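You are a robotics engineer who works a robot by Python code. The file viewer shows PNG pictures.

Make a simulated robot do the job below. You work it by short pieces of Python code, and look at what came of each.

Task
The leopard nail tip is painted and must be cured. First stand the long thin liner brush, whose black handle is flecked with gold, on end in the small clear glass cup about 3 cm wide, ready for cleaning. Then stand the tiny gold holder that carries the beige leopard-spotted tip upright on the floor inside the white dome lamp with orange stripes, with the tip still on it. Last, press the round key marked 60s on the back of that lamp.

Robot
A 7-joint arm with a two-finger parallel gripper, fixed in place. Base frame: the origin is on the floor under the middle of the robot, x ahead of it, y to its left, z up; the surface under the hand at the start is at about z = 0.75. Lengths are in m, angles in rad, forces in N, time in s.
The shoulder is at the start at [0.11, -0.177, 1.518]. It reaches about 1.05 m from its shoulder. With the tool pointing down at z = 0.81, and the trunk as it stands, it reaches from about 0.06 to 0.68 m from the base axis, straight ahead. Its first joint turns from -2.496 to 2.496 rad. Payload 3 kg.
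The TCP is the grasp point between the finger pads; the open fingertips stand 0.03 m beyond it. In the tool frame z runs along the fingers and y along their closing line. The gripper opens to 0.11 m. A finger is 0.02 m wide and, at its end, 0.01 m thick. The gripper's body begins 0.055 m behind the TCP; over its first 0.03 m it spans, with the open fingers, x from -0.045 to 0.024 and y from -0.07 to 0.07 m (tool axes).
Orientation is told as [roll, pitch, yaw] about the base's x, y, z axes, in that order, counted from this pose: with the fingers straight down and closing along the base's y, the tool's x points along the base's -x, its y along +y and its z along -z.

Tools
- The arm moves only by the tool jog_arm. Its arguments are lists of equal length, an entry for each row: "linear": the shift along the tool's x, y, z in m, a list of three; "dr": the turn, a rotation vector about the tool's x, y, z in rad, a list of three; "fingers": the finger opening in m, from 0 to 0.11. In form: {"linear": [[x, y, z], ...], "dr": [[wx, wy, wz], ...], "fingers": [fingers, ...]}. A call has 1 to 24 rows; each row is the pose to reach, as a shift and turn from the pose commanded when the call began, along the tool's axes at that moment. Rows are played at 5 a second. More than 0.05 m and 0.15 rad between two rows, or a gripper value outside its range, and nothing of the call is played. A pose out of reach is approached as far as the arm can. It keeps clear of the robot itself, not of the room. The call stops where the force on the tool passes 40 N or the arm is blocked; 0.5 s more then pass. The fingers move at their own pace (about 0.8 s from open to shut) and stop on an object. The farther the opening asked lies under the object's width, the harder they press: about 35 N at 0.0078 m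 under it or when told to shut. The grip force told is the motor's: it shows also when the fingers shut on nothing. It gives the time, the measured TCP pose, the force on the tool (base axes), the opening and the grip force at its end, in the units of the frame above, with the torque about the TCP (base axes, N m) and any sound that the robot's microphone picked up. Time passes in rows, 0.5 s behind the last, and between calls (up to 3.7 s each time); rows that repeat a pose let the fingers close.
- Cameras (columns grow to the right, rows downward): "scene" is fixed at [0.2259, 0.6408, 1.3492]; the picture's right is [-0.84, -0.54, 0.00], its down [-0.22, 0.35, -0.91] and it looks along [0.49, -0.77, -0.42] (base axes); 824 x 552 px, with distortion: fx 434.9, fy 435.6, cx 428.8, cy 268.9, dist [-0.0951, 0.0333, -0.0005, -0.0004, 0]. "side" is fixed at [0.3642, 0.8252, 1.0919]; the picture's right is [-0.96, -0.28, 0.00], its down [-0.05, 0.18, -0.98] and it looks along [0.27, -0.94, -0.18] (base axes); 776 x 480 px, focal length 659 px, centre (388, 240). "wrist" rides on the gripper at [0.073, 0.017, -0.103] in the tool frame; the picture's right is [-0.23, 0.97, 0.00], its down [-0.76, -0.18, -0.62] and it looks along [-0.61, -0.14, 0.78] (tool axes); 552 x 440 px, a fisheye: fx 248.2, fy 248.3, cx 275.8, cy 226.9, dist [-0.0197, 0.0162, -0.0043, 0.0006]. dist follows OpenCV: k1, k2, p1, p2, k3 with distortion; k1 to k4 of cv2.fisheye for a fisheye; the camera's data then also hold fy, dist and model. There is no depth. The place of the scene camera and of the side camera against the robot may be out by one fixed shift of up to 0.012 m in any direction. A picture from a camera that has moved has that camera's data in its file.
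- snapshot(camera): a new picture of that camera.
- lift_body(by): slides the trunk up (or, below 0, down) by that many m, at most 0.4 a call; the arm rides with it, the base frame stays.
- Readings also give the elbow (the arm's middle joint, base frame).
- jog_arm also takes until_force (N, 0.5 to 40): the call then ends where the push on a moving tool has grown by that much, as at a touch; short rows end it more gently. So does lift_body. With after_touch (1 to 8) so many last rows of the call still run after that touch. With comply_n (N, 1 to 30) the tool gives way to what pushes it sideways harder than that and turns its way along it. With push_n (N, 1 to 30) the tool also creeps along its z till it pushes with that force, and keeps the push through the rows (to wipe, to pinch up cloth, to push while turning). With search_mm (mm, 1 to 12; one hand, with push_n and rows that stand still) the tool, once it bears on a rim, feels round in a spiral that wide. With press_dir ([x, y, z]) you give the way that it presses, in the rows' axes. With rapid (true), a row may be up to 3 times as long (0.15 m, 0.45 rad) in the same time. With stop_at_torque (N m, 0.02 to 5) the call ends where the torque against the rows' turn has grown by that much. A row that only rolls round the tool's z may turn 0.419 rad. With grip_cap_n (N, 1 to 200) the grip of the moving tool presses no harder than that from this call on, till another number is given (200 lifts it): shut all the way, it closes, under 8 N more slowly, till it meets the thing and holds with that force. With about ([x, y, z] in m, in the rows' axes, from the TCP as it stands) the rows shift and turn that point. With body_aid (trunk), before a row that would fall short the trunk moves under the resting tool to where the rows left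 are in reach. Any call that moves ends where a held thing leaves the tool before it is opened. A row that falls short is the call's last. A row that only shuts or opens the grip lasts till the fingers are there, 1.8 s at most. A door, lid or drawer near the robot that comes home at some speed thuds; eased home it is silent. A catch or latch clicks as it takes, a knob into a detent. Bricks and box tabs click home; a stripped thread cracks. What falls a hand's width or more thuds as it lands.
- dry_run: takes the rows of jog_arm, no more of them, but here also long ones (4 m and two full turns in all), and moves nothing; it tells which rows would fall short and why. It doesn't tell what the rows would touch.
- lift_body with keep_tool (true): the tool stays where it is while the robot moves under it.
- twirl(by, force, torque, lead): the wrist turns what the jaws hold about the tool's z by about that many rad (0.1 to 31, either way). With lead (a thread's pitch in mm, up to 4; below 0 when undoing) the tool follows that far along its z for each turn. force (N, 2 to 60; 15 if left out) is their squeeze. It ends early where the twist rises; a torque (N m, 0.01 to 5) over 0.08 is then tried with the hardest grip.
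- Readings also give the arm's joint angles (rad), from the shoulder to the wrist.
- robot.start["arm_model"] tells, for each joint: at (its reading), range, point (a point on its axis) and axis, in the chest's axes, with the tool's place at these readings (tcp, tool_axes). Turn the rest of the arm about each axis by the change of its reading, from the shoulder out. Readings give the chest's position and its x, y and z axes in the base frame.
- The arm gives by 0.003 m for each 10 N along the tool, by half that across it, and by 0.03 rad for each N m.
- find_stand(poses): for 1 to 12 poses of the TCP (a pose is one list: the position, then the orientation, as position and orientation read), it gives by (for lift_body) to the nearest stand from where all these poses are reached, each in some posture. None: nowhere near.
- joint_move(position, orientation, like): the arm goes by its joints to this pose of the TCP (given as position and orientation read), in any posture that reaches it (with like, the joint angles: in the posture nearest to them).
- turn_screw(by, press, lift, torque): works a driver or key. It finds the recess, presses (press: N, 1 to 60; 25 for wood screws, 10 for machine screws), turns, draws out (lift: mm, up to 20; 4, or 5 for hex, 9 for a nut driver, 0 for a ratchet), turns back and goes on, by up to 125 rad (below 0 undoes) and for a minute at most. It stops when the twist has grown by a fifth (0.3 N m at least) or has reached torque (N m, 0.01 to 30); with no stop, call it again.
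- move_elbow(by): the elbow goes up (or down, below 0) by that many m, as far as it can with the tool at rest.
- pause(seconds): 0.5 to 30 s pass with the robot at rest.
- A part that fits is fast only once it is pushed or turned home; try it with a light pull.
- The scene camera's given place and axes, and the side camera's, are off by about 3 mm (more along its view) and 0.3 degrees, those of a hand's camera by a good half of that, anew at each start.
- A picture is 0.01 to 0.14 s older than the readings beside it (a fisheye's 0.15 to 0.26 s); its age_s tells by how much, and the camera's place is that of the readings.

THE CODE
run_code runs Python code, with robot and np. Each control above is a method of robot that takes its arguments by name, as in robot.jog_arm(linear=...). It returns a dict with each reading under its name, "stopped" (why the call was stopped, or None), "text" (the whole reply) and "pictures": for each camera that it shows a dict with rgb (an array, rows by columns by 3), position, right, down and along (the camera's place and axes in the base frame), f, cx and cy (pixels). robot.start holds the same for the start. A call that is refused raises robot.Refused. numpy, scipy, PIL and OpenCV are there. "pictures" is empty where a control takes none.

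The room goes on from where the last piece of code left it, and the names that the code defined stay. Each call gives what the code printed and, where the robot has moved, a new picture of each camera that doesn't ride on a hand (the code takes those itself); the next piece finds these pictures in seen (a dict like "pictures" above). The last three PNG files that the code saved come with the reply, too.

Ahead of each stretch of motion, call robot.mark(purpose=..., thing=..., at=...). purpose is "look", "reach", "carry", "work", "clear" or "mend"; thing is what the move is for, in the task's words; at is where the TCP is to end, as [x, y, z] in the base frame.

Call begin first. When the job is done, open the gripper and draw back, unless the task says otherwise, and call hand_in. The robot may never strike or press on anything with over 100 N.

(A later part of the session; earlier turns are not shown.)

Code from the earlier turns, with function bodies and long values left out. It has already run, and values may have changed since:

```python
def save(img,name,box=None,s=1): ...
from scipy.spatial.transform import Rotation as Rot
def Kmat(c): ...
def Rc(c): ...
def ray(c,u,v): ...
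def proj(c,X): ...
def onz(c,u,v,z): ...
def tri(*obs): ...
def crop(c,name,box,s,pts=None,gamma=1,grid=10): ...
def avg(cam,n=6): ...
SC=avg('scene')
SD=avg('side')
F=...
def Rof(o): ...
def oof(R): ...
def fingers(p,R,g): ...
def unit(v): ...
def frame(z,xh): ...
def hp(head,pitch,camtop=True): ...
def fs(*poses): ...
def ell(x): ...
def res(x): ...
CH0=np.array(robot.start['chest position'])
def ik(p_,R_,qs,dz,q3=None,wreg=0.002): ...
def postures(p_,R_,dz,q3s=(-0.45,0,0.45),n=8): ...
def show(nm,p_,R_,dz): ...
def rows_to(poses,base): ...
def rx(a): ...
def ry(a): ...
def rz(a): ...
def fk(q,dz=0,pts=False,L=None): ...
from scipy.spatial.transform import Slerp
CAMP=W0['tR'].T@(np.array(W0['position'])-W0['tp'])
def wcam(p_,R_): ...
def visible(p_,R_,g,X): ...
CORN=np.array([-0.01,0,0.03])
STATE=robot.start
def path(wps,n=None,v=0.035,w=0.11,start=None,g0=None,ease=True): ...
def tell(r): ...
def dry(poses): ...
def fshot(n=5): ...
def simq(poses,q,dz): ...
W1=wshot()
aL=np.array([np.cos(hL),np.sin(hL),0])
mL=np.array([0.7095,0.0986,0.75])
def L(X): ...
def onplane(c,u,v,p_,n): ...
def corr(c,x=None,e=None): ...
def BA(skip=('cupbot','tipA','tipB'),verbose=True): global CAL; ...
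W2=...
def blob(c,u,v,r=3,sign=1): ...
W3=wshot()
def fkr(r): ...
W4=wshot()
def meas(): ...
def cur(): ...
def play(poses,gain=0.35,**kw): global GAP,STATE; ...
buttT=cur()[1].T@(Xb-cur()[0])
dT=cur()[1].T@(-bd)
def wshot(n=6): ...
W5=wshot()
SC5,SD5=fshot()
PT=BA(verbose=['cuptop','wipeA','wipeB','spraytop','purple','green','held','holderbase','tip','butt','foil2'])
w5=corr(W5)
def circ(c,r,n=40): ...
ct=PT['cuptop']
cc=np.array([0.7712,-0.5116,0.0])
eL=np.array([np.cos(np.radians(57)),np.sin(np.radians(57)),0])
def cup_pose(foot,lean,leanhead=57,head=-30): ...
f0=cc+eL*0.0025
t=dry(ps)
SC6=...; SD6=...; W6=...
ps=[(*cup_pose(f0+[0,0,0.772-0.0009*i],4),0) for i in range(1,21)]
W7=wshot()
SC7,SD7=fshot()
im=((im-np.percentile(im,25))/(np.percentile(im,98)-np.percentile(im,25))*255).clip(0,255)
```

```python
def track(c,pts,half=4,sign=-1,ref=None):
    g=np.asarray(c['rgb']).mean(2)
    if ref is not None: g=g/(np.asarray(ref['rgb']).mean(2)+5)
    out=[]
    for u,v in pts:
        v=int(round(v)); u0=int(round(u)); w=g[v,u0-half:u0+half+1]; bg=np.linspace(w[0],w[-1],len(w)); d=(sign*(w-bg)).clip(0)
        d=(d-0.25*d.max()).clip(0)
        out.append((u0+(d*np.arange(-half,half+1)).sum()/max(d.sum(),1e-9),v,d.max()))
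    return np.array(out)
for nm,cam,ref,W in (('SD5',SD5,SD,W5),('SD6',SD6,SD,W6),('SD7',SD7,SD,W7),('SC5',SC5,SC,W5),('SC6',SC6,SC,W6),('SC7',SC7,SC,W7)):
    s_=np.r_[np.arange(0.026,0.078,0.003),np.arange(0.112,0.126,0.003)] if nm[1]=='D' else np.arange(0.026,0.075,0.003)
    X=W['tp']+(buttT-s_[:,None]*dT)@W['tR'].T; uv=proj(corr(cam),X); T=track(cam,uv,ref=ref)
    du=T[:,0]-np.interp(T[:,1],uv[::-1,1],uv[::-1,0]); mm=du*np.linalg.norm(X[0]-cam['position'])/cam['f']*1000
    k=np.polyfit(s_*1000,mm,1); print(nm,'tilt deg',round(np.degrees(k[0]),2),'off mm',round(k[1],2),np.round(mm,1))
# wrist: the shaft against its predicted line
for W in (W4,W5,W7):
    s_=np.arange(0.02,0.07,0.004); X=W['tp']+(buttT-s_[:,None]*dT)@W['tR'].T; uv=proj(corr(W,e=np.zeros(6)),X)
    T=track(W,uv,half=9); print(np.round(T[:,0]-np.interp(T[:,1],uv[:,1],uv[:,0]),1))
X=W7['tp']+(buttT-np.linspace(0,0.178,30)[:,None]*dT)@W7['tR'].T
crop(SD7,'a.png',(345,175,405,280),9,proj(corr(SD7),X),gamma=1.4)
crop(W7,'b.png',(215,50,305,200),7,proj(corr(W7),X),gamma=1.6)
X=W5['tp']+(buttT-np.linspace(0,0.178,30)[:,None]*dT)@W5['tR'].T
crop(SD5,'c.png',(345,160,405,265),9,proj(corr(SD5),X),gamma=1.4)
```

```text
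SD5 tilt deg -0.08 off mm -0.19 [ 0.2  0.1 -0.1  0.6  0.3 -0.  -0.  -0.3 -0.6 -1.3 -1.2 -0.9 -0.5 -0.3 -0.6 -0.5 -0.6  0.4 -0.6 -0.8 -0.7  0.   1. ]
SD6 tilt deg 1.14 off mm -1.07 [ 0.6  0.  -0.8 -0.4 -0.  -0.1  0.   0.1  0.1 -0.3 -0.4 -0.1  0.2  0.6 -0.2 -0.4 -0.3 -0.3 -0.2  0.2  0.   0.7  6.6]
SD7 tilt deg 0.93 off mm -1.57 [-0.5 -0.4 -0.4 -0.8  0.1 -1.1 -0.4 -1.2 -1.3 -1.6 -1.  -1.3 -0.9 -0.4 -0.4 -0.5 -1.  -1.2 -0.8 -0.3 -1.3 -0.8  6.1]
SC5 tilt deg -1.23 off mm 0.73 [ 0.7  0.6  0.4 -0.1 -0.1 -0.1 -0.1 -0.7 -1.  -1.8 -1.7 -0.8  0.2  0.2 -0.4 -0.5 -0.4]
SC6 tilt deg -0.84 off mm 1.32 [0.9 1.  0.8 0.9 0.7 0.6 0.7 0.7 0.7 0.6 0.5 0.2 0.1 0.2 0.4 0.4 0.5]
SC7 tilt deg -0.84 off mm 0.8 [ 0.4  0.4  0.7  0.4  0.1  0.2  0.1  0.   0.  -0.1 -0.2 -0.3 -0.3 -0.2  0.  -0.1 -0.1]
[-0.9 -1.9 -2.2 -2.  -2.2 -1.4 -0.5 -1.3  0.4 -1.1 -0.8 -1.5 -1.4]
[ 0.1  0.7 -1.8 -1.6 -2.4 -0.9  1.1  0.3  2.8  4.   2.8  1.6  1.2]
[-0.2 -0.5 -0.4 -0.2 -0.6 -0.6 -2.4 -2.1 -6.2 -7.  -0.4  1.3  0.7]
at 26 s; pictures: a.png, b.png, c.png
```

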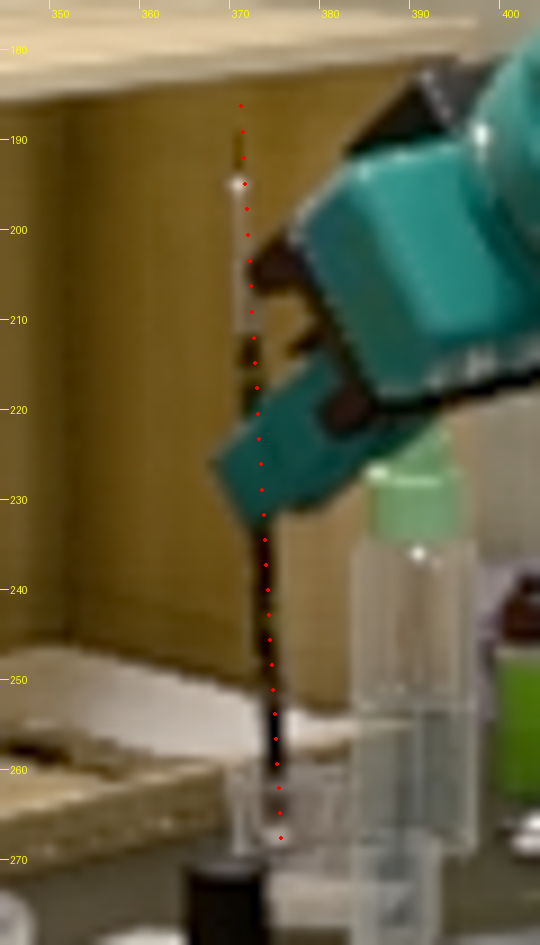

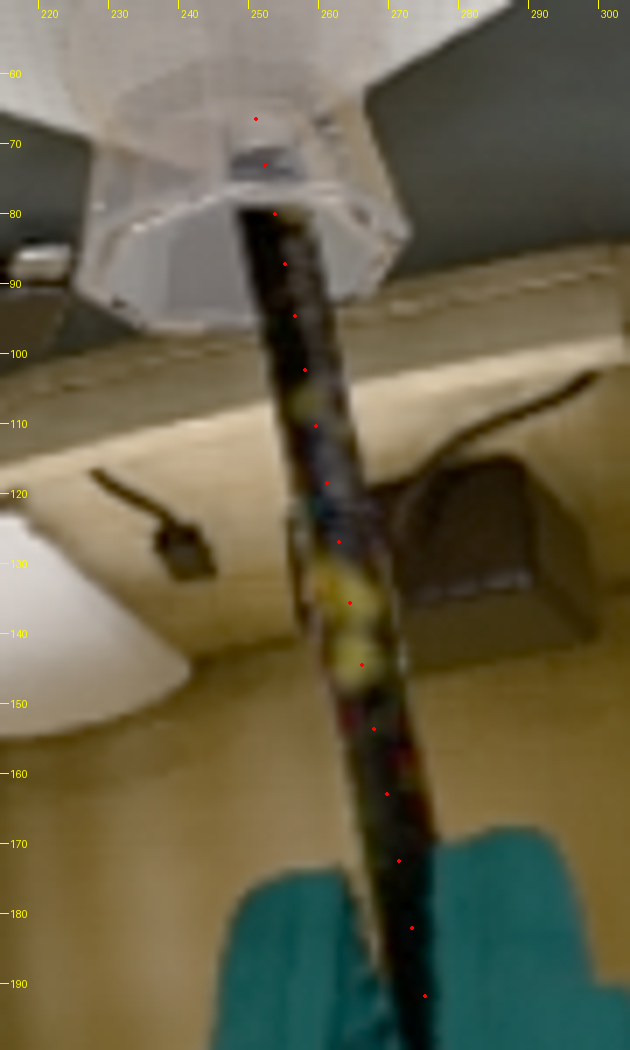

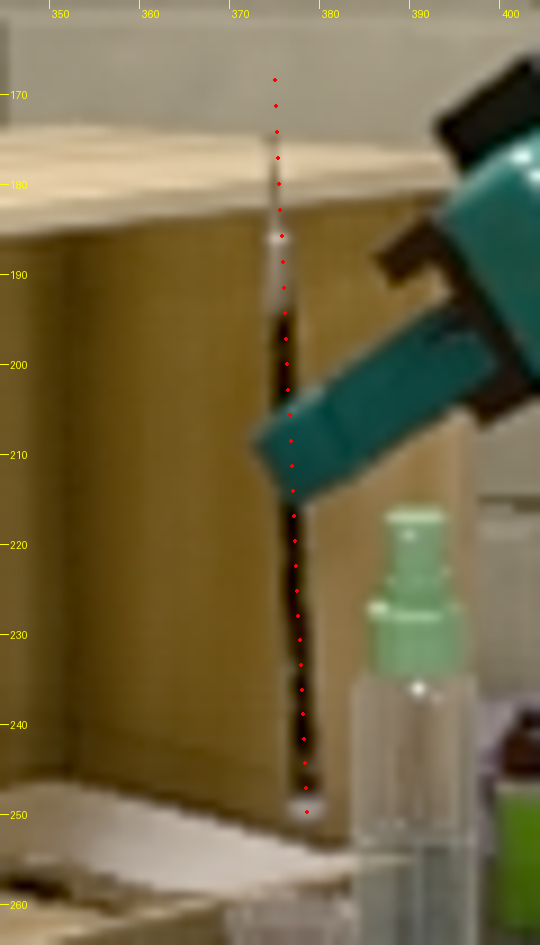

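```python
fb=cur()[0]+cur()[1]@buttT; zf=fb[2]+0.0004
f1=fb+[-0.0027,-0.0028,0]; f1[2]=zf
ps=path([(*cup_pose(fb+[-0.0003,-0.0003,0.0014],3.2),0),(*cup_pose(f1+[0,0,0.001],1.0,150),0)],n=6)
ps+=[(*cup_pose(f1+[0,0,0.001-0.0005*i],1.0,150),0) for i in (1,2)]+[(*cup_pose(f1,1.0,150),0)]*2
for a,b,g in ps: print(a+b@buttT,-(b@dT))
r=play(ps)
W8=wshot(); SC8,SD8=fshot()
X=W8['tp']+(buttT-np.linspace(0,0.178,30)[:,None]*dT)@W8['tR'].T
print('axis est',-cur()[1]@dT,'meas',-meas()[1]@dT)
crop(SD8,'a.png',(345,175,405,280),9,proj(corr(SD8),X),gamma=1.4)
crop(W8,'b.png',(215,40,305,200),7,proj(corr(W8),X[0]+np.linspace(0,0.1,12)[:,None]*[0,0,1]),gamma=1.5)
im=W8['rgb'][35:105,215:285]; im=((im-np.percentile(im,25))/(np.percentile(im,98)-np.percentile(im,25))*255).clip(0,255); save(im,'c.png',s=14)
```

```text
[ 0.7728 -0.5097  0.7664] [0.0351 0.0539 0.9979]
[ 0.7725 -0.5101  0.7676] [0.0264 0.0419 0.9988]
[ 0.7719 -0.5107  0.7681] [0.0146 0.0309 0.9994]
[ 0.7713 -0.5115  0.7679] [0.0013 0.0211 0.9998]
[ 0.7705 -0.5122  0.7674] [-0.0109  0.0121  0.9999]
[ 0.7702 -0.5124  0.7672] [-0.0151  0.0087  0.9998]
[ 0.7702 -0.5124  0.7667] [-0.0151  0.0087  0.9998]
[ 0.7702 -0.5124  0.7662] [-0.0151  0.0087  0.9998]
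[ 0.7702 -0.5124  0.7662] [-0.0151  0.0087  0.9998]
[ 0.7702 -0.5124  0.7662] [-0.0151  0.0087  0.9998]
{'stopped': None, 'time_s': 28.2, 'position': [0.7462, -0.4984, 0.8701], 'orientation': [-0.008, -0.976, -0.517], 'contact_force': [0.4, -0.5, -0.8], 'moment': [0.03, 0.0, -0.01], 'finger_gap': 0.0063, 'gripper_force': 16.1, 'joint angles': [1.047, 0.175, -0.356, 0.168, -0.688, -0.129, 0.079], 'elbow': [0.3915, -0.2973, 1.0605], 'chest position': [0.0029, -0.0025, 1.4215]}
err mm [ 0.5 -0.8 -1. ] rad [0.0001 0.0036 0.    ]
axis est [-0.0138  0.0087  0.9999] meas [-0.0115  0.0087  0.9999]
at 28 s; pictures: scene, side, a.png, b.png, c.png
```

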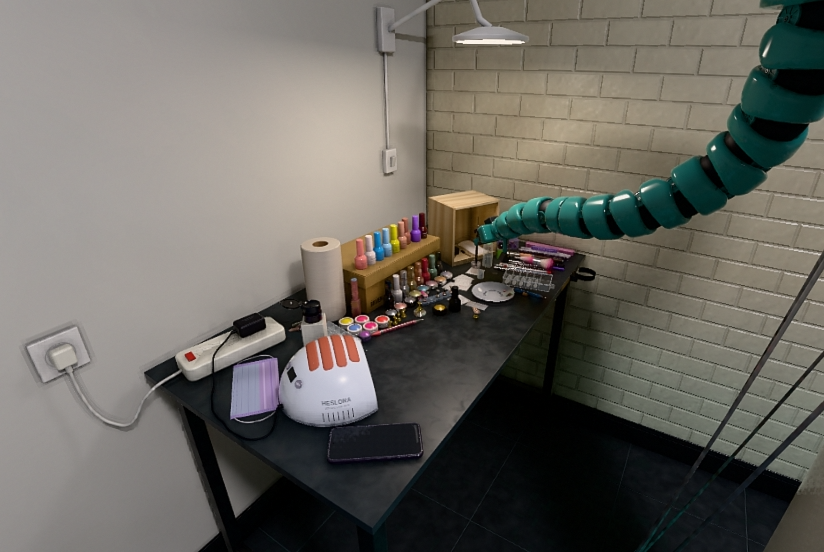

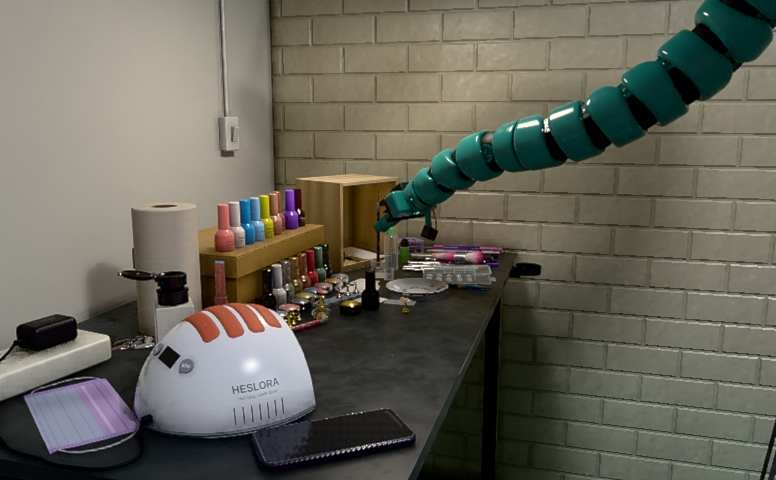

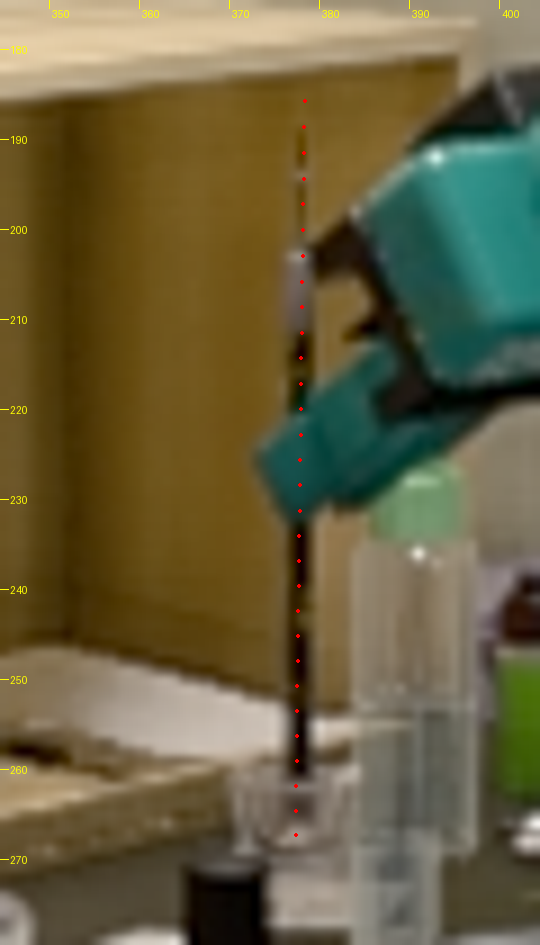

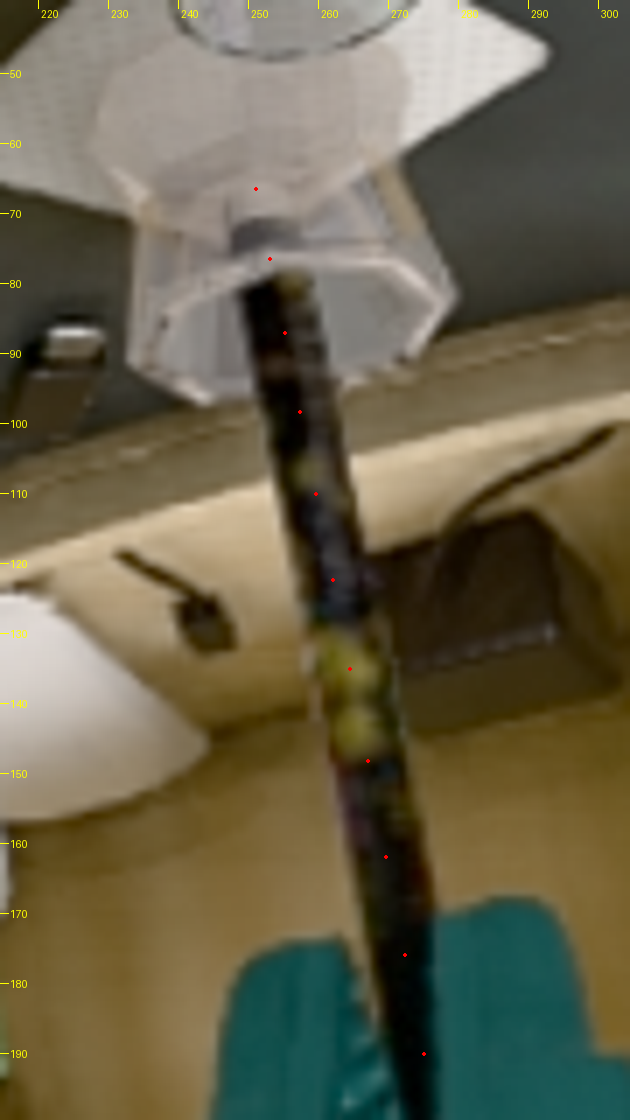

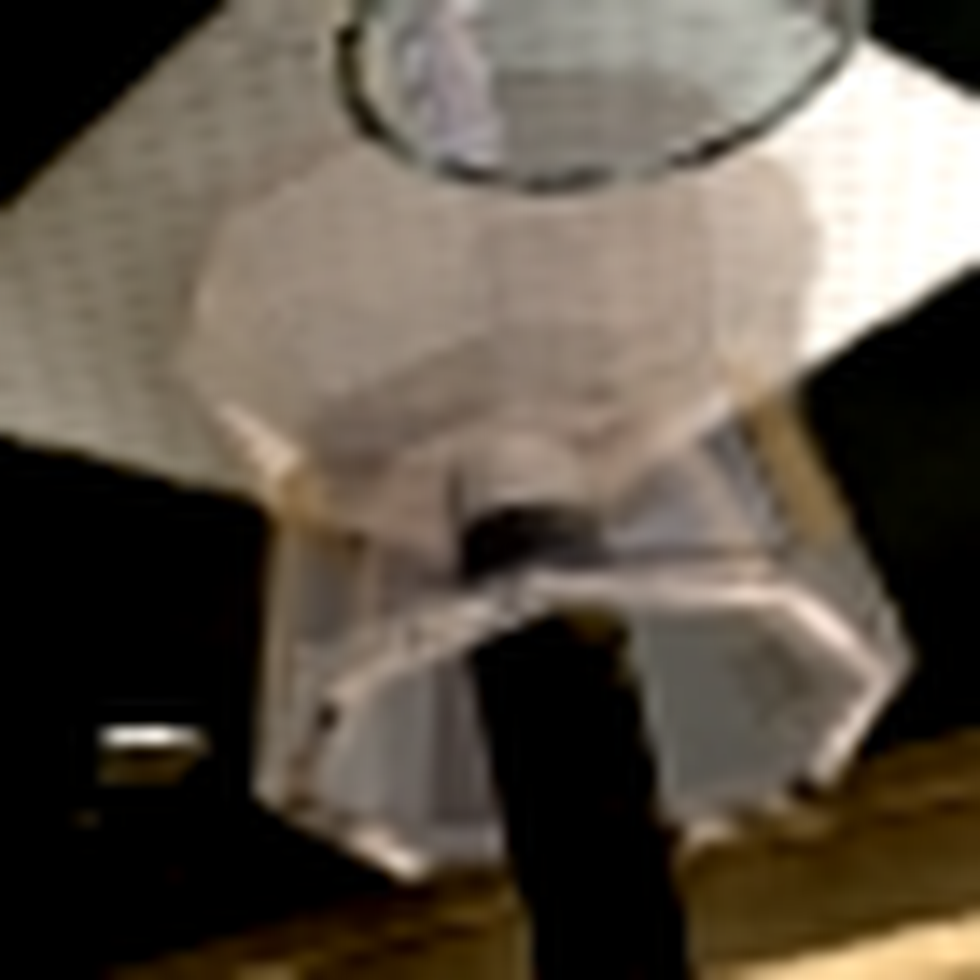

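```python
c_=cur(); d=np.array([0,0,-0.0004])
play([(c_[0]+d,c_[1],0.0)]*3,grip_cap_n=4,gain=0.2)
c_=cur()
play([(c_[0],c_[1],0.0105),(c_[0],c_[1],0.014),(c_[0],c_[1],0.014),(c_[0],c_[1],0.014)],gain=0.1)
W9=wshot(3); SC9,SD9=fshot(3)
crop(SD9,'a.png',(345,175,405,280),9,proj(corr(SD8),X),gamma=1.4)
crop(W9,'b.png',(200,40,320,270),5,proj(corr(W8),X[0]+np.linspace(0,0.1,12)[:,None]*[0,0,1]),gamma=1.5)
```

```text
{'stopped': None, 'time_s': 29.1, 'position': [0.7459, -0.4981, 0.8697], 'orientation': [-0.009, -0.977, -0.518], 'contact_force': [0.9, -0.3, 0.7], 'moment': [0.02, -0.04, -0.01], 'finger_gap': 0.0063, 'gripper_force': 16.3, 'joint angles': [1.047, 0.175, -0.356, 0.168, -0.688, -0.129, 0.079], 'elbow': [0.3941, -0.298, 1.0563], 'chest position': [0.0027, -0.0024, 1.4215]}
err mm [ 0.  -0.2 -0.7] rad [-0.0009  0.0018 -0.0018]
{'stopped': None, 'time_s': 30.2, 'position': [0.7456, -0.4967, 0.8694], 'orientation': [-0.007, -0.973, -0.519], 'contact_force': [0.8, 0.5, 0.9], 'moment': [0.02, -0.06, -0.03], 'finger_gap': 0.0143, 'gripper_force': 0.0, 'joint angles': [1.049, 0.175, -0.358, 0.168, -0.686, -0.131, 0.073], 'elbow': [0.3911, -0.2974, 1.0584], 'chest position': [0.0028, -0.0025, 1.4215]}
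err mm [-0.3  1.2 -0.8] rad [ 0.0022  0.0043 -0.0008]
at 30 s; pictures: scene, side, a.png, b.png
```

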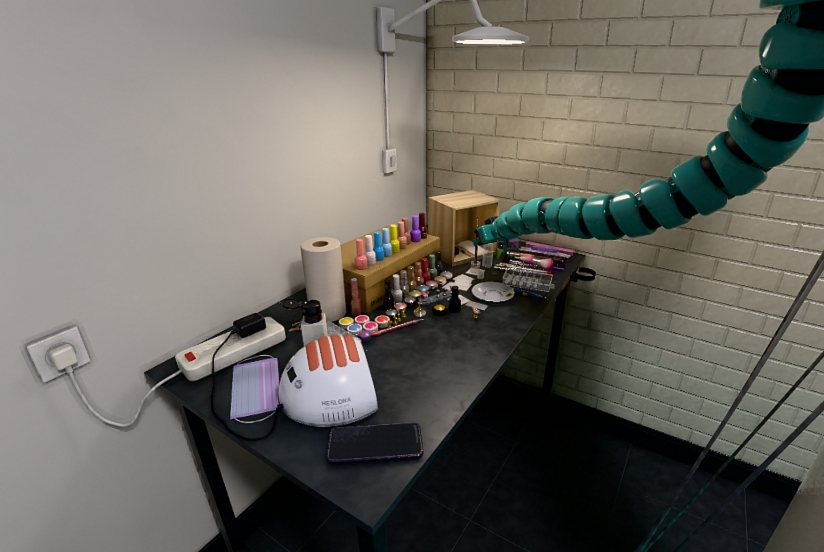

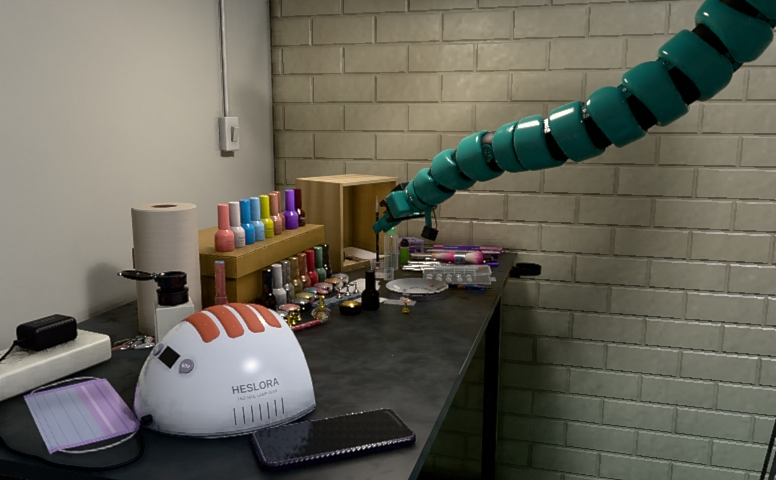

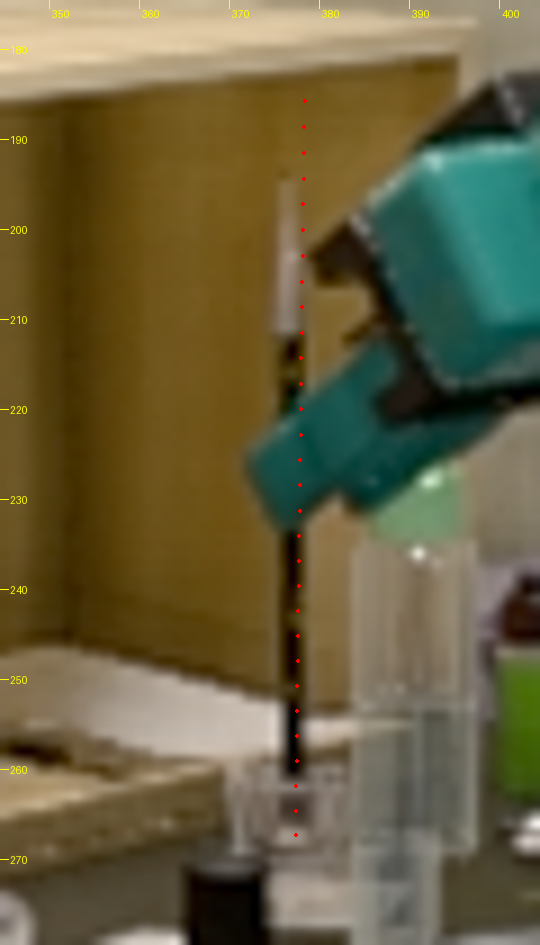

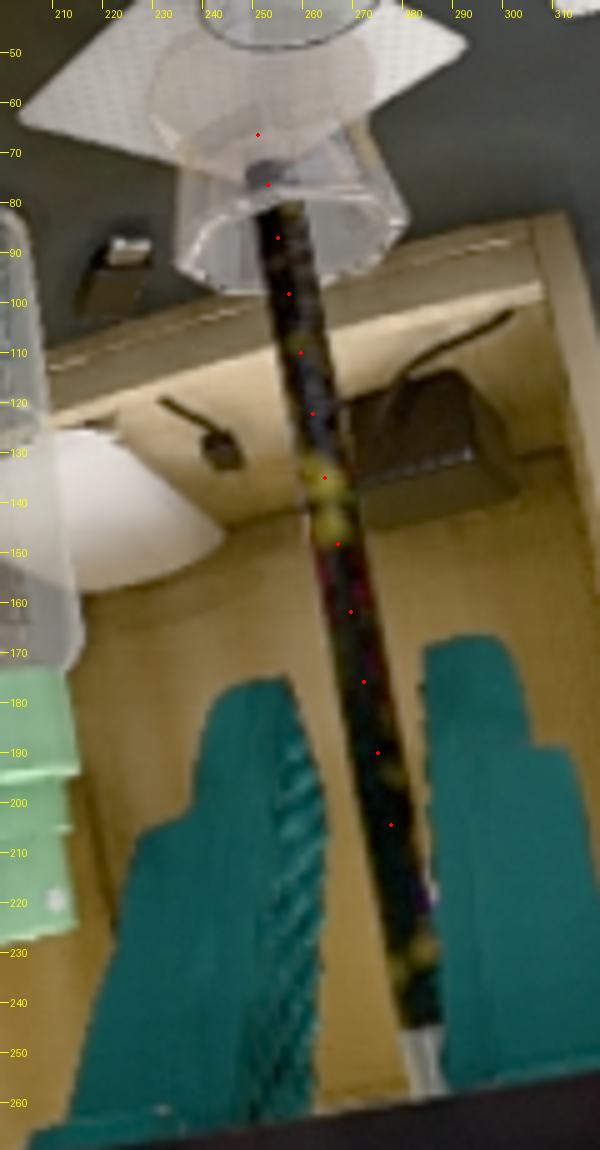

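```python
W10=wshot(3)
print('change in brush region',np.abs(W10['rgb'][60:250,240:295]-W9['rgb'][60:250,240:295]).mean(), 'elsewhere',np.abs(W10['rgb'][60:250,320:380]-W9['rgb'][60:250,320:380]).mean())
SDa=dict(SD); SDa['rgb']=np.mean([c['rgb'] for c in (SD,SD5,SD6,SD7,SD8)],0)
crop(SDa,'a.png',(392,290,420,318),32,gamma=1.3,grid=2)
crop(W3,'b.png',(35,270,100,375),9,gamma=1.3,grid=5)
crop(W2,'c.png',(145,152,195,197),20,gamma=1.4,grid=5)
w1,w2,w3=corr(W1),corr(W2),corr(W3)
for z in (0.769,0.771):
    print(z,[onz(w3,*uv,z)[:2] for uv in [(149.3,200),(138,211.7),(117.3,184.5),(124.5,176.3)]])
print('base',[onz(w3,*uv,0.7515)[:2] for uv in [(149.5,185.3),(157.3,194),(150,202.7)]])
```

```text
change in brush region 2.9926528442317917 elsewhere 5.354074074074075
0.769 [array([ 0.6281, -0.2515]), array([ 0.6394, -0.2457]), array([ 0.6569, -0.2689]), array([ 0.6488, -0.273 ])]
0.771 [array([ 0.6266, -0.2511]), array([ 0.6378, -0.2454]), array([ 0.655 , -0.2683]), array([ 0.647 , -0.2723])]
base [array([ 0.6391, -0.2653]), array([ 0.6328, -0.2573]), array([ 0.6406, -0.2523])]
at 30 s; pictures: a.png, b.png, c.png
```

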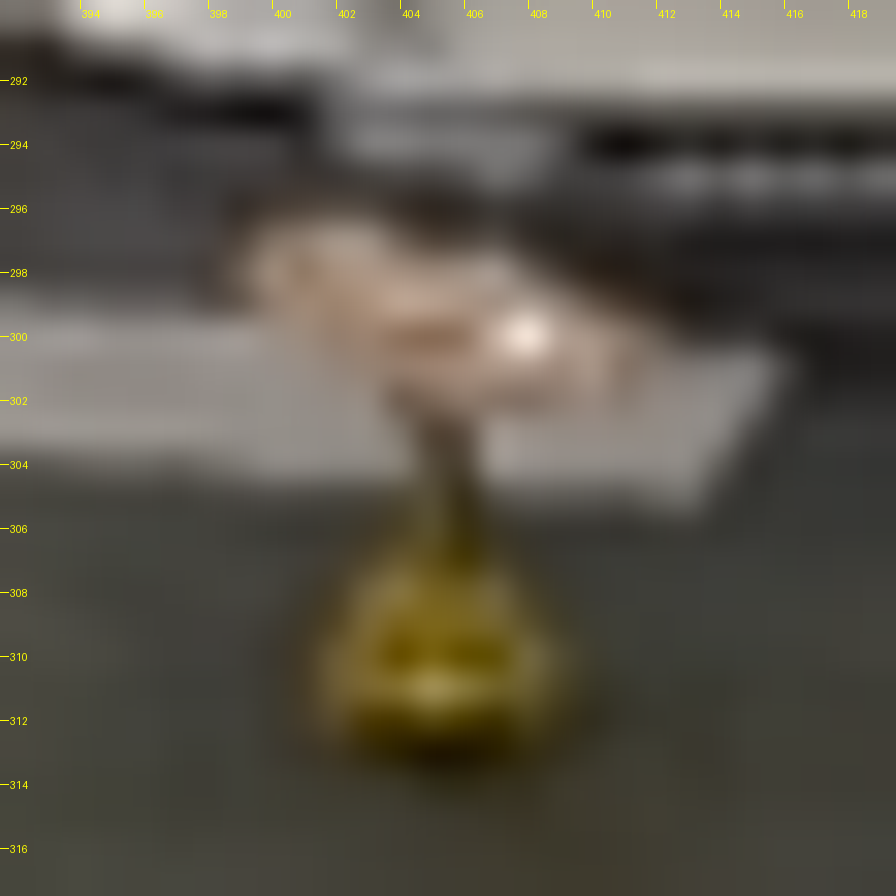

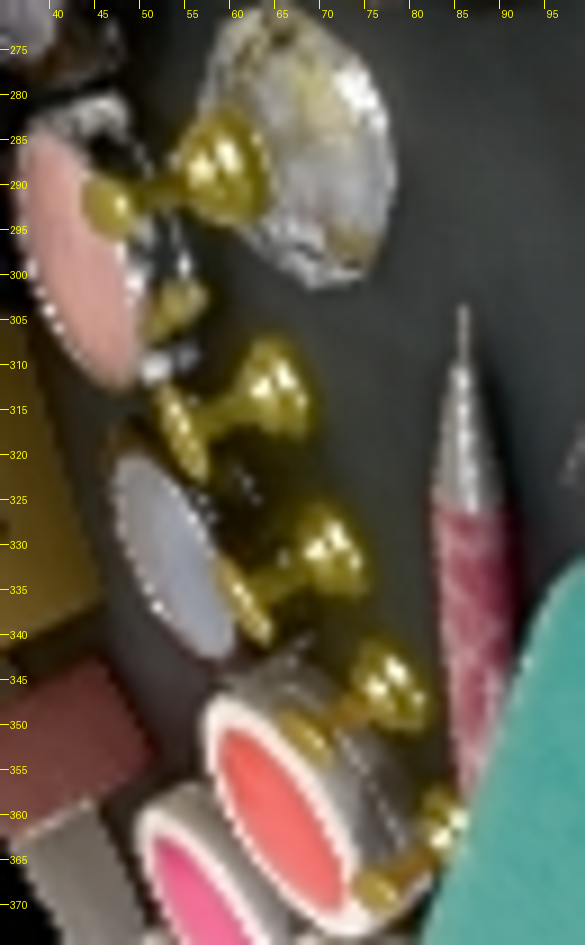

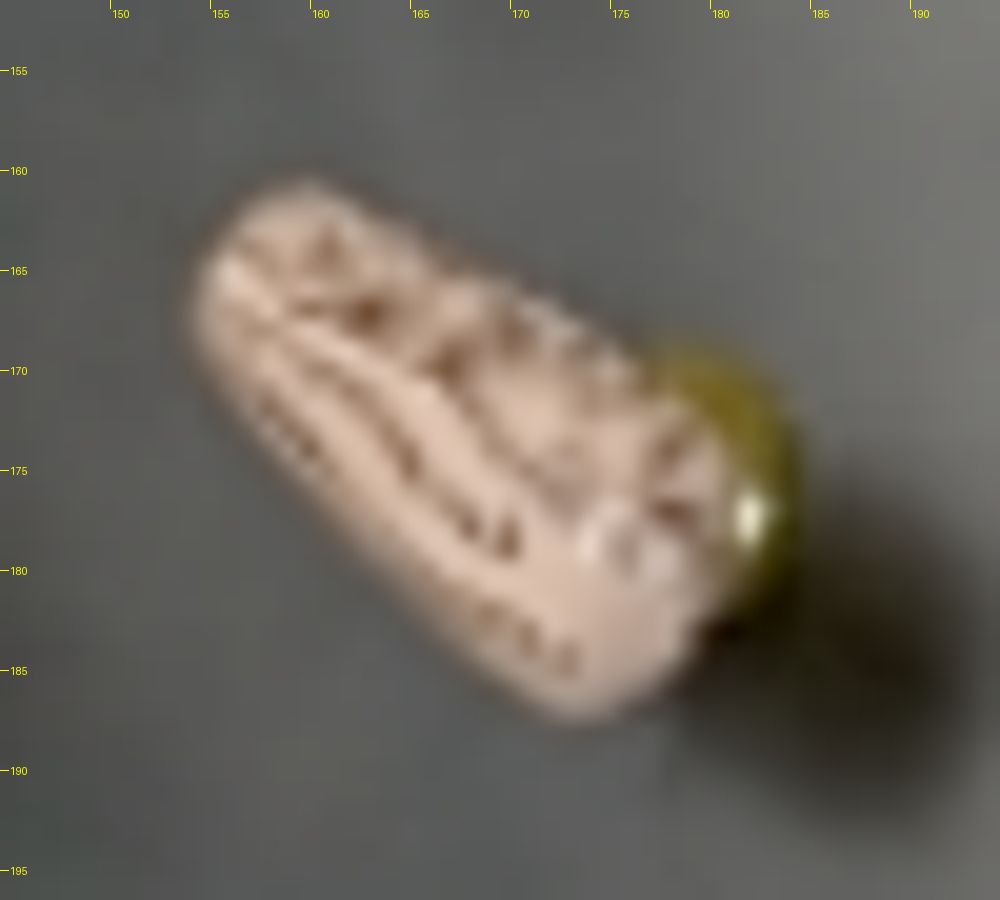

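```python
hb=np.array([0.6400,-0.2587,0.7495]); HH=-49; PI=25
def hold_pose(base,head,gapz=0.0006,back=0.0012):
    R_=hp(head,PI); f=np.array([np.cos(np.radians(head)),np.sin(np.radians(head)),0])
    return np.array(base)+f*back+[0,0,gapz]-R_@CORN,R_
fH=np.array([np.cos(np.radians(HH)),np.sin(np.radians(HH)),0])
pH,RH=hold_pose(hb,HH); preH=pH-fH*0.035+[0,0,0.03]
c_=cur(); back=c_[0]-0.05*c_[1][:,2]+[0,0,-0.005]
def rollpath(sgn,n=4):
    Rend=RH@rz(-sgn*np.pi); sl=Slerp([0,1],Rot.from_matrix([c_[1],Rend])); out=[]
    for i in range(1,n+1):
        s_=i/n; pp_=back+(preH-back)*np.array([min(1,s_*1.25),s_,s_**2.2])
        out.append((pp_,sl(s_).as_matrix()@rz(sgn*np.pi*s_),0.03))
    return out
lampF=mL+aL*0.045+[0,0,0.004]
for sgn in (1,-1):
    seq=[(back,c_[1],0.03)]+rollpath(sgn)+[(pH,RH,0.03),(*hold_pose(hb+[0,0.01,0.03],HH),0),(*hold_pose([0.66,-0.1,0.78],0),0),(*hold_pose(mL-aL*0.04+[0,0,0.012],51),0),(*hold_pose(lampF,51),0)]
    print(sgn,dry(seq))
    for dz in (-0.03,-0.1):
        q=np.array(STATE['joint angles']); s_=cur()
        for wp in seq:
            o=simq(path([wp],start=s_,ease=False),q,dz); q=o[-1][0]; s_=wp[:2]; P=fk(q,dz,True)[2]
            print(dz,np.round(q,2),round(max(e for _,e in o),4),np.round(P[8],2),np.round(P[13],2))
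```

```text
1 would fall short: row 10 (row 10: the arm is stretched; short by 0.016 m and 0.0 rad; the last pose is in reach with the trunk moved by -0.05 m; with body_aid the robot looks for a place from which the rows are in reach)
-0.03 [ 1.12  0.08 -0.48  0.27 -0.6  -0.19 -0.38] 0.0001 [ 0.32 -0.21  1.06] [ 0.57 -0.4   1.  ]
-0.03 [ 1.14 -0.03 -0.6   0.3  -0.82 -0.13  0.27] 0.0 [ 0.31 -0.12  1.09] [ 0.54 -0.32  0.99]
-0.03 [ 1.   -0.09 -0.63  0.33 -1.14 -0.06  1.35] 0.0001 [ 0.28 -0.06  1.09] [ 0.51 -0.24  0.97]
-0.03 [ 0.65 -0.08 -0.54  0.37 -1.67 -0.09  3.  ] 0.0203 [ 0.22 -0.03  1.06] [ 0.48 -0.18  0.95]
-0.03 [ 1.3  -0.21 -0.54  0.2  -0.64  0.19  2.35] 0.0292 [0.27 0.01 1.09] [ 0.49 -0.08  0.88]
-0.03 [ 1.53 -0.18 -0.47  0.14 -0.63  0.21  2.32] 0.0 [ 0.29 -0.03  1.06] [ 0.51 -0.11  0.85]
-0.03 [ 1.41 -0.21 -0.53  0.17 -0.65  0.19  2.3 ] 0.0 [ 0.28 -0.01  1.09] [ 0.51 -0.1   0.88]
-0.03 [ 0.14 -0.03 -0.23  0.36 -0.17 -0.08  2.81] 0.0001 [ 0.16 -0.09  0.98] [ 0.46 -0.1   0.88]
-0.03 [-0.28  0.12  0.09  0.22  1.47 -0.23  1.56] 0.0001 [ 0.29 -0.17  0.99] [ 0.56 -0.09  0.87]
-0.03 [-0.24  0.26  0.01  0.02  1.83 -0.2   0.95] 0.0004 [ 0.38 -0.11  1.06] [ 0.61 -0.02  0.86]
-0.1 [ 1.06  0.08 -0.55  0.33 -0.69 -0.26 -0.46] 0.0001 [ 0.34 -0.19  1.02] [ 0.57 -0.4   1.  ]
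-0.1 [ 0.88  0.01 -0.63  0.39 -0.87 -0.2   0.32] 0.0 [ 0.31 -0.11  1.03] [ 0.54 -0.32  0.99]
-0.1 [ 0.64 -0.03 -0.63  0.42 -1.14 -0.15  1.44] 0.0 [ 0.27 -0.05  1.03] [ 0.51 -0.24  0.97]
-0.1 [ 0.39 -0.05 -0.55  0.42 -1.67 -0.16  3.  ] 0.0003 [ 0.21 -0.02  1.  ] [ 0.49 -0.16  0.93]
-0.1 [ 0.58 -0.09 -0.6   0.3   0.5   0.19  1.59] 0.0534 [ 0.21 -0.    1.01] [ 0.49 -0.08  0.88]
-0.1 [ 0.71 -0.05 -0.53  0.26  0.57  0.2   1.64] 0.0 [ 0.24 -0.03  0.99] [ 0.51 -0.11  0.85]
-0.1 [ 0.66 -0.07 -0.59  0.28  0.53  0.19  1.56] 0.0 [ 0.23 -0.02  1.01] [ 0.51 -0.1   0.88]
-0.1 [ 0.56 -0.13 -0.61  0.39  0.13 -0.17  1.56] 0.0007 [0.19 0.   1.01] [ 0.46 -0.1   0.88]
-0.1 [ 0.7   0.01 -0.47  0.27  0.21 -0.37  1.49] 0.0 [ 0.27 -0.08  0.97] [ 0.56 -0.09  0.87]
-0.1 [ 0.47  0.17 -0.37  0.12  0.64 -0.21  1.56] 0.0001 [ 0.34 -0.12  0.98] [ 0.61 -0.02  0.86]
-1 would fall short: row 10 (row 10: the arm is stretched; short by 0.016 m and 0.0 rad; the last pose is in reach with the trunk moved by -0.05 m; with body_aid the robot looks for a place from which the rows are in reach)
-0.03 [ 1.12  0.08 -0.48  0.27 -0.6  -0.19 -0.38] 0.0001 [ 0.32 -0.21  1.06] [ 0.57 -0.4   1.  ]
-0.03 [ 0.82  0.03 -0.44  0.36 -0.72 -0.18 -0.98] 0.0 [ 0.29 -0.13  1.04] [ 0.54 -0.32  0.99]
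-0.03 [ 0.54 -0.   -0.39  0.39 -1.07 -0.17 -1.25] 0.0 [ 0.24 -0.09  1.02] [ 0.51 -0.24  0.97]
-0.03 [ 0.28 -0.01 -0.33  0.38 -1.52 -0.21 -1.35] 0.0 [ 0.2  -0.07  1.01] [ 0.49 -0.16  0.93]
-0.03 [ 0.11  0.02 -0.29  0.29 -1.81 -0.31 -1.57] 0.0 [ 0.2  -0.07  1.  ] [ 0.49 -0.08  0.88]
-0.03 [ 0.15  0.06 -0.23  0.24 -1.78 -0.3  -1.43] 0.0 [ 0.23 -0.1   0.99] [ 0.51 -0.11  0.85]
-0.03 [ 0.15  0.05 -0.27  0.27 -1.78 -0.3  -1.57] 0.0 [ 0.22 -0.08  1.  ] [ 0.51 -0.1   0.88]
-0.03 [-0.16 -0.01 -0.06  0.37 -0.59 -0.12 -2.63] 0.0001 [ 0.16 -0.14  0.97] [ 0.46 -0.1   0.88]
-0.03 [-2.02 -0.1   0.46 -0.    0.49  0.2  -2.03] 0.0003 [ 0.32 -0.18  1.04] [ 0.56 -0.09  0.87]
-0.03 [-2.46 -0.2   0.41  0.01  1.04  0.13 -2.12] 0.0386 [ 0.35 -0.16  1.06] [ 0.58 -0.03  0.88]
-0.1 [ 1.06  0.08 -0.55  0.33 -0.69 -0.26 -0.46] 0.0001 [ 0.34 -0.19  1.02] [ 0.57 -0.4   1.  ]
-0.1 [ 0.74  0.03 -0.52  0.42 -0.79 -0.24 -1.11] 0.0 [ 0.3  -0.11  1.01] [ 0.54 -0.32  0.99]
-0.1 [ 0.43  0.   -0.45  0.46 -1.01 -0.23 -1.48] 0.0 [ 0.25 -0.07  0.98] [ 0.51 -0.24  0.97]
-0.1 [ 0.18 -0.02 -0.39  0.45 -1.38 -0.24 -1.68] 0.0 [ 0.2  -0.05  0.96] [ 0.49 -0.16  0.93]
-0.1 [ 0.02  0.01 -0.33  0.38 -1.7  -0.31 -1.88] 0.0 [ 0.19 -0.05  0.94] [ 0.49 -0.08  0.88]
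-0.1 [ 0.11  0.03 -0.28  0.33 -1.66 -0.3  -1.79] 0.0 [ 0.21 -0.08  0.93] [ 0.51 -0.11  0.85]
-0.1 [ 0.08  0.03 -0.32  0.36 -1.66 -0.3  -1.89] 0.0 [ 0.21 -0.06  0.94] [ 0.51 -0.1   0.88]
-0.1 [-0.14 -0.03 -0.11  0.45 -0.37 -0.19 -2.97] 0.0001 [ 0.15 -0.13  0.91] [ 0.46 -0.1   0.88]
-0.1 [-1.82 -0.22  0.6   0.16  1.06  0.1  -2.37] 0.0002 [ 0.35 -0.25  1.04] [ 0.56 -0.09  0.87]
-0.1 [-2.46 -0.24  0.45  0.02  1.02  0.13 -1.99] 0.001 [ 0.38 -0.17  1.02] [ 0.61 -0.02  0.86]
at 30 s; pictures: scene, side
```

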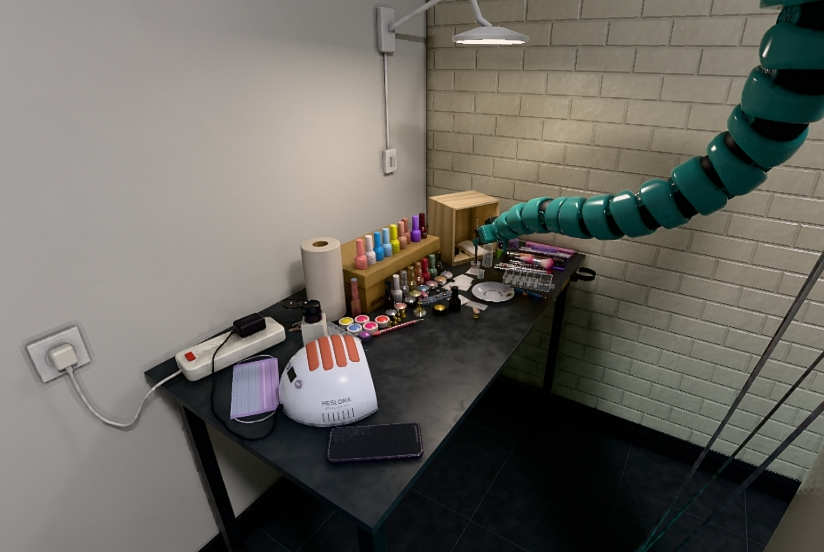

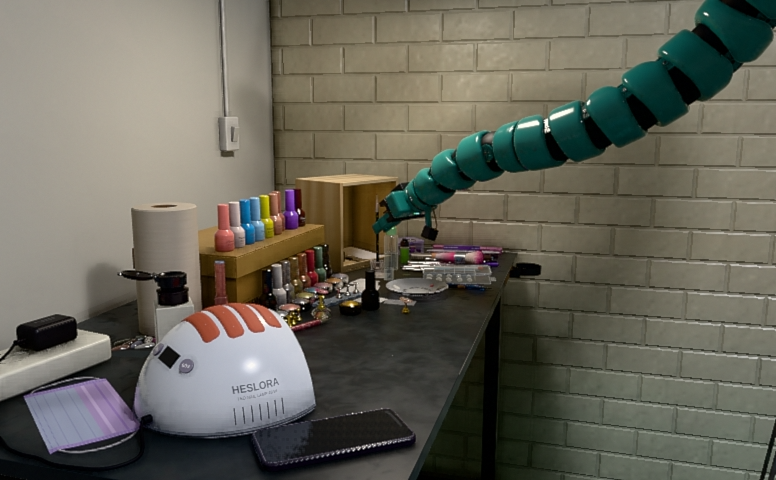

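```python
dz0=STATE['chest position'][2]-CH0[2]
c_=cur(); back=c_[0]-0.055*c_[1][:,2]
qa,e=ik(back,c_[1],np.array(STATE['joint angles']),dz0); 
A=preH+[0,0,0.1]
qb,e2=ik(A,RH,np.array([0.58,-0.09,-0.5,0.3,0.5,0.19,1.59]),dz0,q3=-0.5); print(qa,e,qb,e2)
def hand_pts(p_,R_,g):
    pts=[[x,s*(g/2+t),z] for x in(-.01,.01) for s in(1,-1) for t in(0,.014) for z in(.03,0,-.03)]
    pts+=[[x,y,z] for x in(-.026,.026) for y in np.linspace(-.07,.07,5) for z in(-.055,-.105)]+[[-.046,y,z] for y in(-.02,.02) for z in(-.058,-.1)]
    pts+=[CAMP+np.array([0.012,0.003,-0.012])+0.018*np.array(d) for d in np.r_[np.eye(3),-np.eye(3)]]
    return p_+np.array(pts)@R_.T
OB={'brush':(0.771,-0.512,0.945,0.004),'spray':(0.757,-0.574,0.87,0.015),'black':(0.708,-0.264,0.818,0.016),'holder':(0.64,-0.2587,0.775,0.016),'plate':(0.66,-0.40,0.77,0.06),'acr':(0.62,-0.53,0.785,0.09),'polish':(0.9,-0.38,0.945,0.04)}
def clear(ps,obs=None):
    o={}
    for a,b,g in ps:
        H=hand_pts(a,b,g)
        for k,(x,y,zt,r_) in (obs or OB).items():
            d=np.hypot((np.hypot(H[:,0]-x,H[:,1]-y)-r_).clip(0),(H[:,2]-zt).clip(0)).min(); o[k]=min(o.get(k,9),round(d,3))
        o['table']=min(o.get('table',9),round(H[:,2].min()-0.7495,4))
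    return o
wps=[(c_[0]-0.02*c_[1][:,2],c_[1],0.03),(back,c_[1],0.03)]
for s_ in (0.2,0.4,0.6,0.8):
    a,b=fk(qa+(qb-qa)*s_,dz0); wps.append((a,b,0.03))
wps.append((A,RH,0.03))
for a,b,g in wps: print(a,b[:,2],b[:,0])
psA=path(wps[:4],v=0.025,w=0.1,ease=False)
full=path(wps,n=24,v=0.022,w=0.13)
st=[(np.linalg.norm(b[0]-a[0]),Rot.from_matrix(a[1].T@b[1]).magnitude()) for a,b in zip([c_]+full[:-1],full)]
print(np.round(np.max(st,0),3),clear(full[4:]),clear(full[:4]))
```

```text
[ 1.0574  0.0863 -0.4345  0.2794 -0.539  -0.1921 -0.3578] 4.316558632886067e-05 [ 0.2843 -0.0296 -0.5     0.3536  1.0207  0.2391  1.3252] 6.760579924827897e-14
[ 0.7315 -0.4895  0.8813] [ 0.7167 -0.4167 -0.5592] [-0.4857  0.2772 -0.829 ]
[ 0.7064 -0.4749  0.9009] [ 0.7167 -0.4167 -0.5592] [-0.4857  0.2772 -0.829 ]
[ 0.7555 -0.3858  0.9599] [ 0.8762 -0.3695 -0.3093] [ 0.0151  0.6626 -0.7488]
[ 0.7571 -0.3249  1.003 ] [ 0.9013 -0.4168 -0.1179] [ 0.3803  0.8918 -0.2451]
[ 0.726  -0.2879  1.0095] [ 0.8425 -0.5346 -0.067 ] [0.5132 0.7584 0.4018]
[ 0.6734 -0.2579  0.9726] [ 0.7378 -0.6501 -0.1819] [0.4531 0.2772 0.8472]
[ 0.6028 -0.2159  0.9018] [ 0.5946 -0.684  -0.4226] [ 0.2773 -0.319   0.9063]
[0.041 0.256] {'brush': np.float64(0.049), 'spray': np.float64(0.073), 'black': np.float64(0.092), 'holder': np.float64(0.107), 'plate': np.float64(0.12), 'acr': np.float64(0.1), 'polish': np.float64(0.066), 'table': np.float64(0.1306)} {'brush': np.float64(0.004), 'spray': np.float64(0.028), 'black': np.float64(0.139), 'holder': np.float64(0.15), 'plate': np.float64(0.083), 'acr': np.float64(0.073), 'polish': np.float64(0.113), 'table': np.float64(0.0971)}
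at 30 s; pictures: none, as the robot has not moved
```

```python
back=c_[0]-0.07*c_[1][:,2]+[0,0,-0.008]
qa,e=ik(back,c_[1],np.array(STATE['joint angles']),dz0)
def blend(k,kp,n=6):
    Rend=RH@rz(-np.pi); sl=Slerp([0,1],Rot.from_matrix([c_[1],Rend])); out=[]
    for i in range(1,n):
        s_=i/n; a,b=fk(qa+(qb-qa)*s_,dz0); R1=sl(s_).as_matrix()@rz(np.pi*s_); p1=back+(A-back)*s_
        Rb=Rot.from_rotvec(k*Rot.from_matrix(b@R1.T).as_rotvec()).as_matrix()@R1
        out.append((p1+kp*(a-p1),Rb,0.03))
    return out+[(A,RH,0.03)]
for k,kp in ((0,0),(0.6,0),(1,0),(1,0.3),(0.6,0.3),(1,0.6)):
    ps=path(blend(k,kp),n=24,start=(back,c_[1]),g0=0.03); o=simq(ps,qa,dz0); Q=np.array([qa]+[q for q,e in o])
    print(k,kp,np.round(Q[-1],2),'err',round(max(e for _,e in o),4),'maxstep',np.round(np.abs(np.diff(Q,axis=0)).max(0),2),clear(ps))
```

```text
0 0 [ 0.57 -0.09 -0.62  0.31  0.47  0.19  1.57] err 0.0592 maxstep [0.22 0.04 0.1  0.07 1.72 0.18 1.58] {'brush': np.float64(0.055), 'spray': np.float64(0.072), 'black': np.float64(0.065), 'holder': np.float64(0.088), 'plate': np.float64(0.09), 'acr': np.float64(0.081), 'polish': np.float64(0.141), 'table': np.float64(0.1104)}
0.6 0 [ 0.25 -0.02 -0.48  0.36  1.08  0.25  1.3 ] err 0.0 maxstep [0.09 0.02 0.02 0.01 0.14 0.03 0.16] {'brush': np.float64(0.055), 'spray': np.float64(0.072), 'black': np.float64(0.066), 'holder': np.float64(0.078), 'plate': np.float64(0.081), 'acr': np.float64(0.083), 'polish': np.float64(0.14), 'table': np.float64(0.0927)}
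1 0 [ 0.94 -0.17 -0.63  0.25  2.86 -0.18 -1.06] err 0.0268 maxstep [0.17 0.04 0.04 0.01 0.55 0.02 0.3 ] {'brush': np.float64(0.055), 'spray': np.float64(0.072), 'black': np.float64(0.066), 'holder': np.float64(0.066), 'plate': np.float64(0.068), 'acr': np.float64(0.073), 'polish': np.float64(0.14), 'table': np.float64(0.0813)}
1 0.3 [ 0.06  0.   -0.37  0.38  1.38  0.3   1.22] err 0.0001 maxstep [0.19 0.01 0.09 0.01 0.25 0.06 0.25] {'brush': np.float64(0.055), 'spray': np.float64(0.072), 'black': np.float64(0.077), 'holder': np.float64(0.089), 'plate': np.float64(0.095), 'acr': np.float64(0.091), 'polish': np.float64(0.123), 'table': np.float64(0.1136)}
0.6 0.3 [ 0.35 -0.04 -0.53  0.34  0.9   0.22  1.37] err 0.0 maxstep [0.06 0.02 0.01 0.   0.12 0.03 0.15] {'brush': np.float64(0.055), 'spray': np.float64(0.072), 'black': np.float64(0.078), 'holder': np.float64(0.101), 'plate': np.float64(0.106), 'acr': np.float64(0.091), 'polish': np.float64(0.122), 'table': np.float64(0.125)}
1 0.6 [ 0.15 -0.01 -0.43  0.37  1.23  0.27  1.26] err 0.0001 maxstep [0.1  0.01 0.03 0.01 0.18 0.04 0.17] {'brush': np.float64(0.054), 'spray': np.float64(0.072), 'black': np.float64(0.088), 'holder': np.float64(0.107), 'plate': np.float64(0.11), 'acr': np.float64(0.092), 'polish': np.float64(0.101), 'table': np.float64(0.1274)}
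at 30 s; pictures: none, as the robot has not moved
```

```python
robot.mark(purpose='clear',thing='liner brush',at=back.tolist())
ps=[(c_[0],c_[1],0.03)]+[(a,b,0.03) for a,b,g in path([(back,c_[1],0.03)],n=7)]
t=dry(ps); print(t)
if t.startswith('every'):
    play(ps)
    W11=wshot(3); crop(W11,'a.png',(0,0,552,440),2,grid=50,gamma=1.2)
    ps=path(blend(0.6,0.3),n=24)
    print(np.round(np.max([(np.linalg.norm(b[0]-a[0]),Rot.from_matrix(a[1].T@b[1]).magnitude()) for a,b in zip([cur()]+ps[:-1],ps)],0),3),dry(ps))
```

```text
every row is in reach
{'stopped': None, 'time_s': 32.8, 'position': [0.6945, -0.4671, 0.8997], 'orientation': [-0.008, -0.978, -0.514], 'contact_force': [0.1, -0.5, 0.1], 'moment': [0.0, -0.02, 0.01], 'finger_gap': 0.0301, 'gripper_force': 0.0, 'joint angles': [1.101, 0.054, -0.476, 0.297, -0.534, -0.194, -0.497], 'elbow': [0.3692, -0.2218, 1.0598], 'chest position': [0.0026, -0.0021, 1.4215]}
err mm [-1.2  1.5 -1.6] rad [-0.001  -0.0002  0.0035]
[0.017 0.185] every row is in reach
at 33 s; pictures: scene, side, a.png
```

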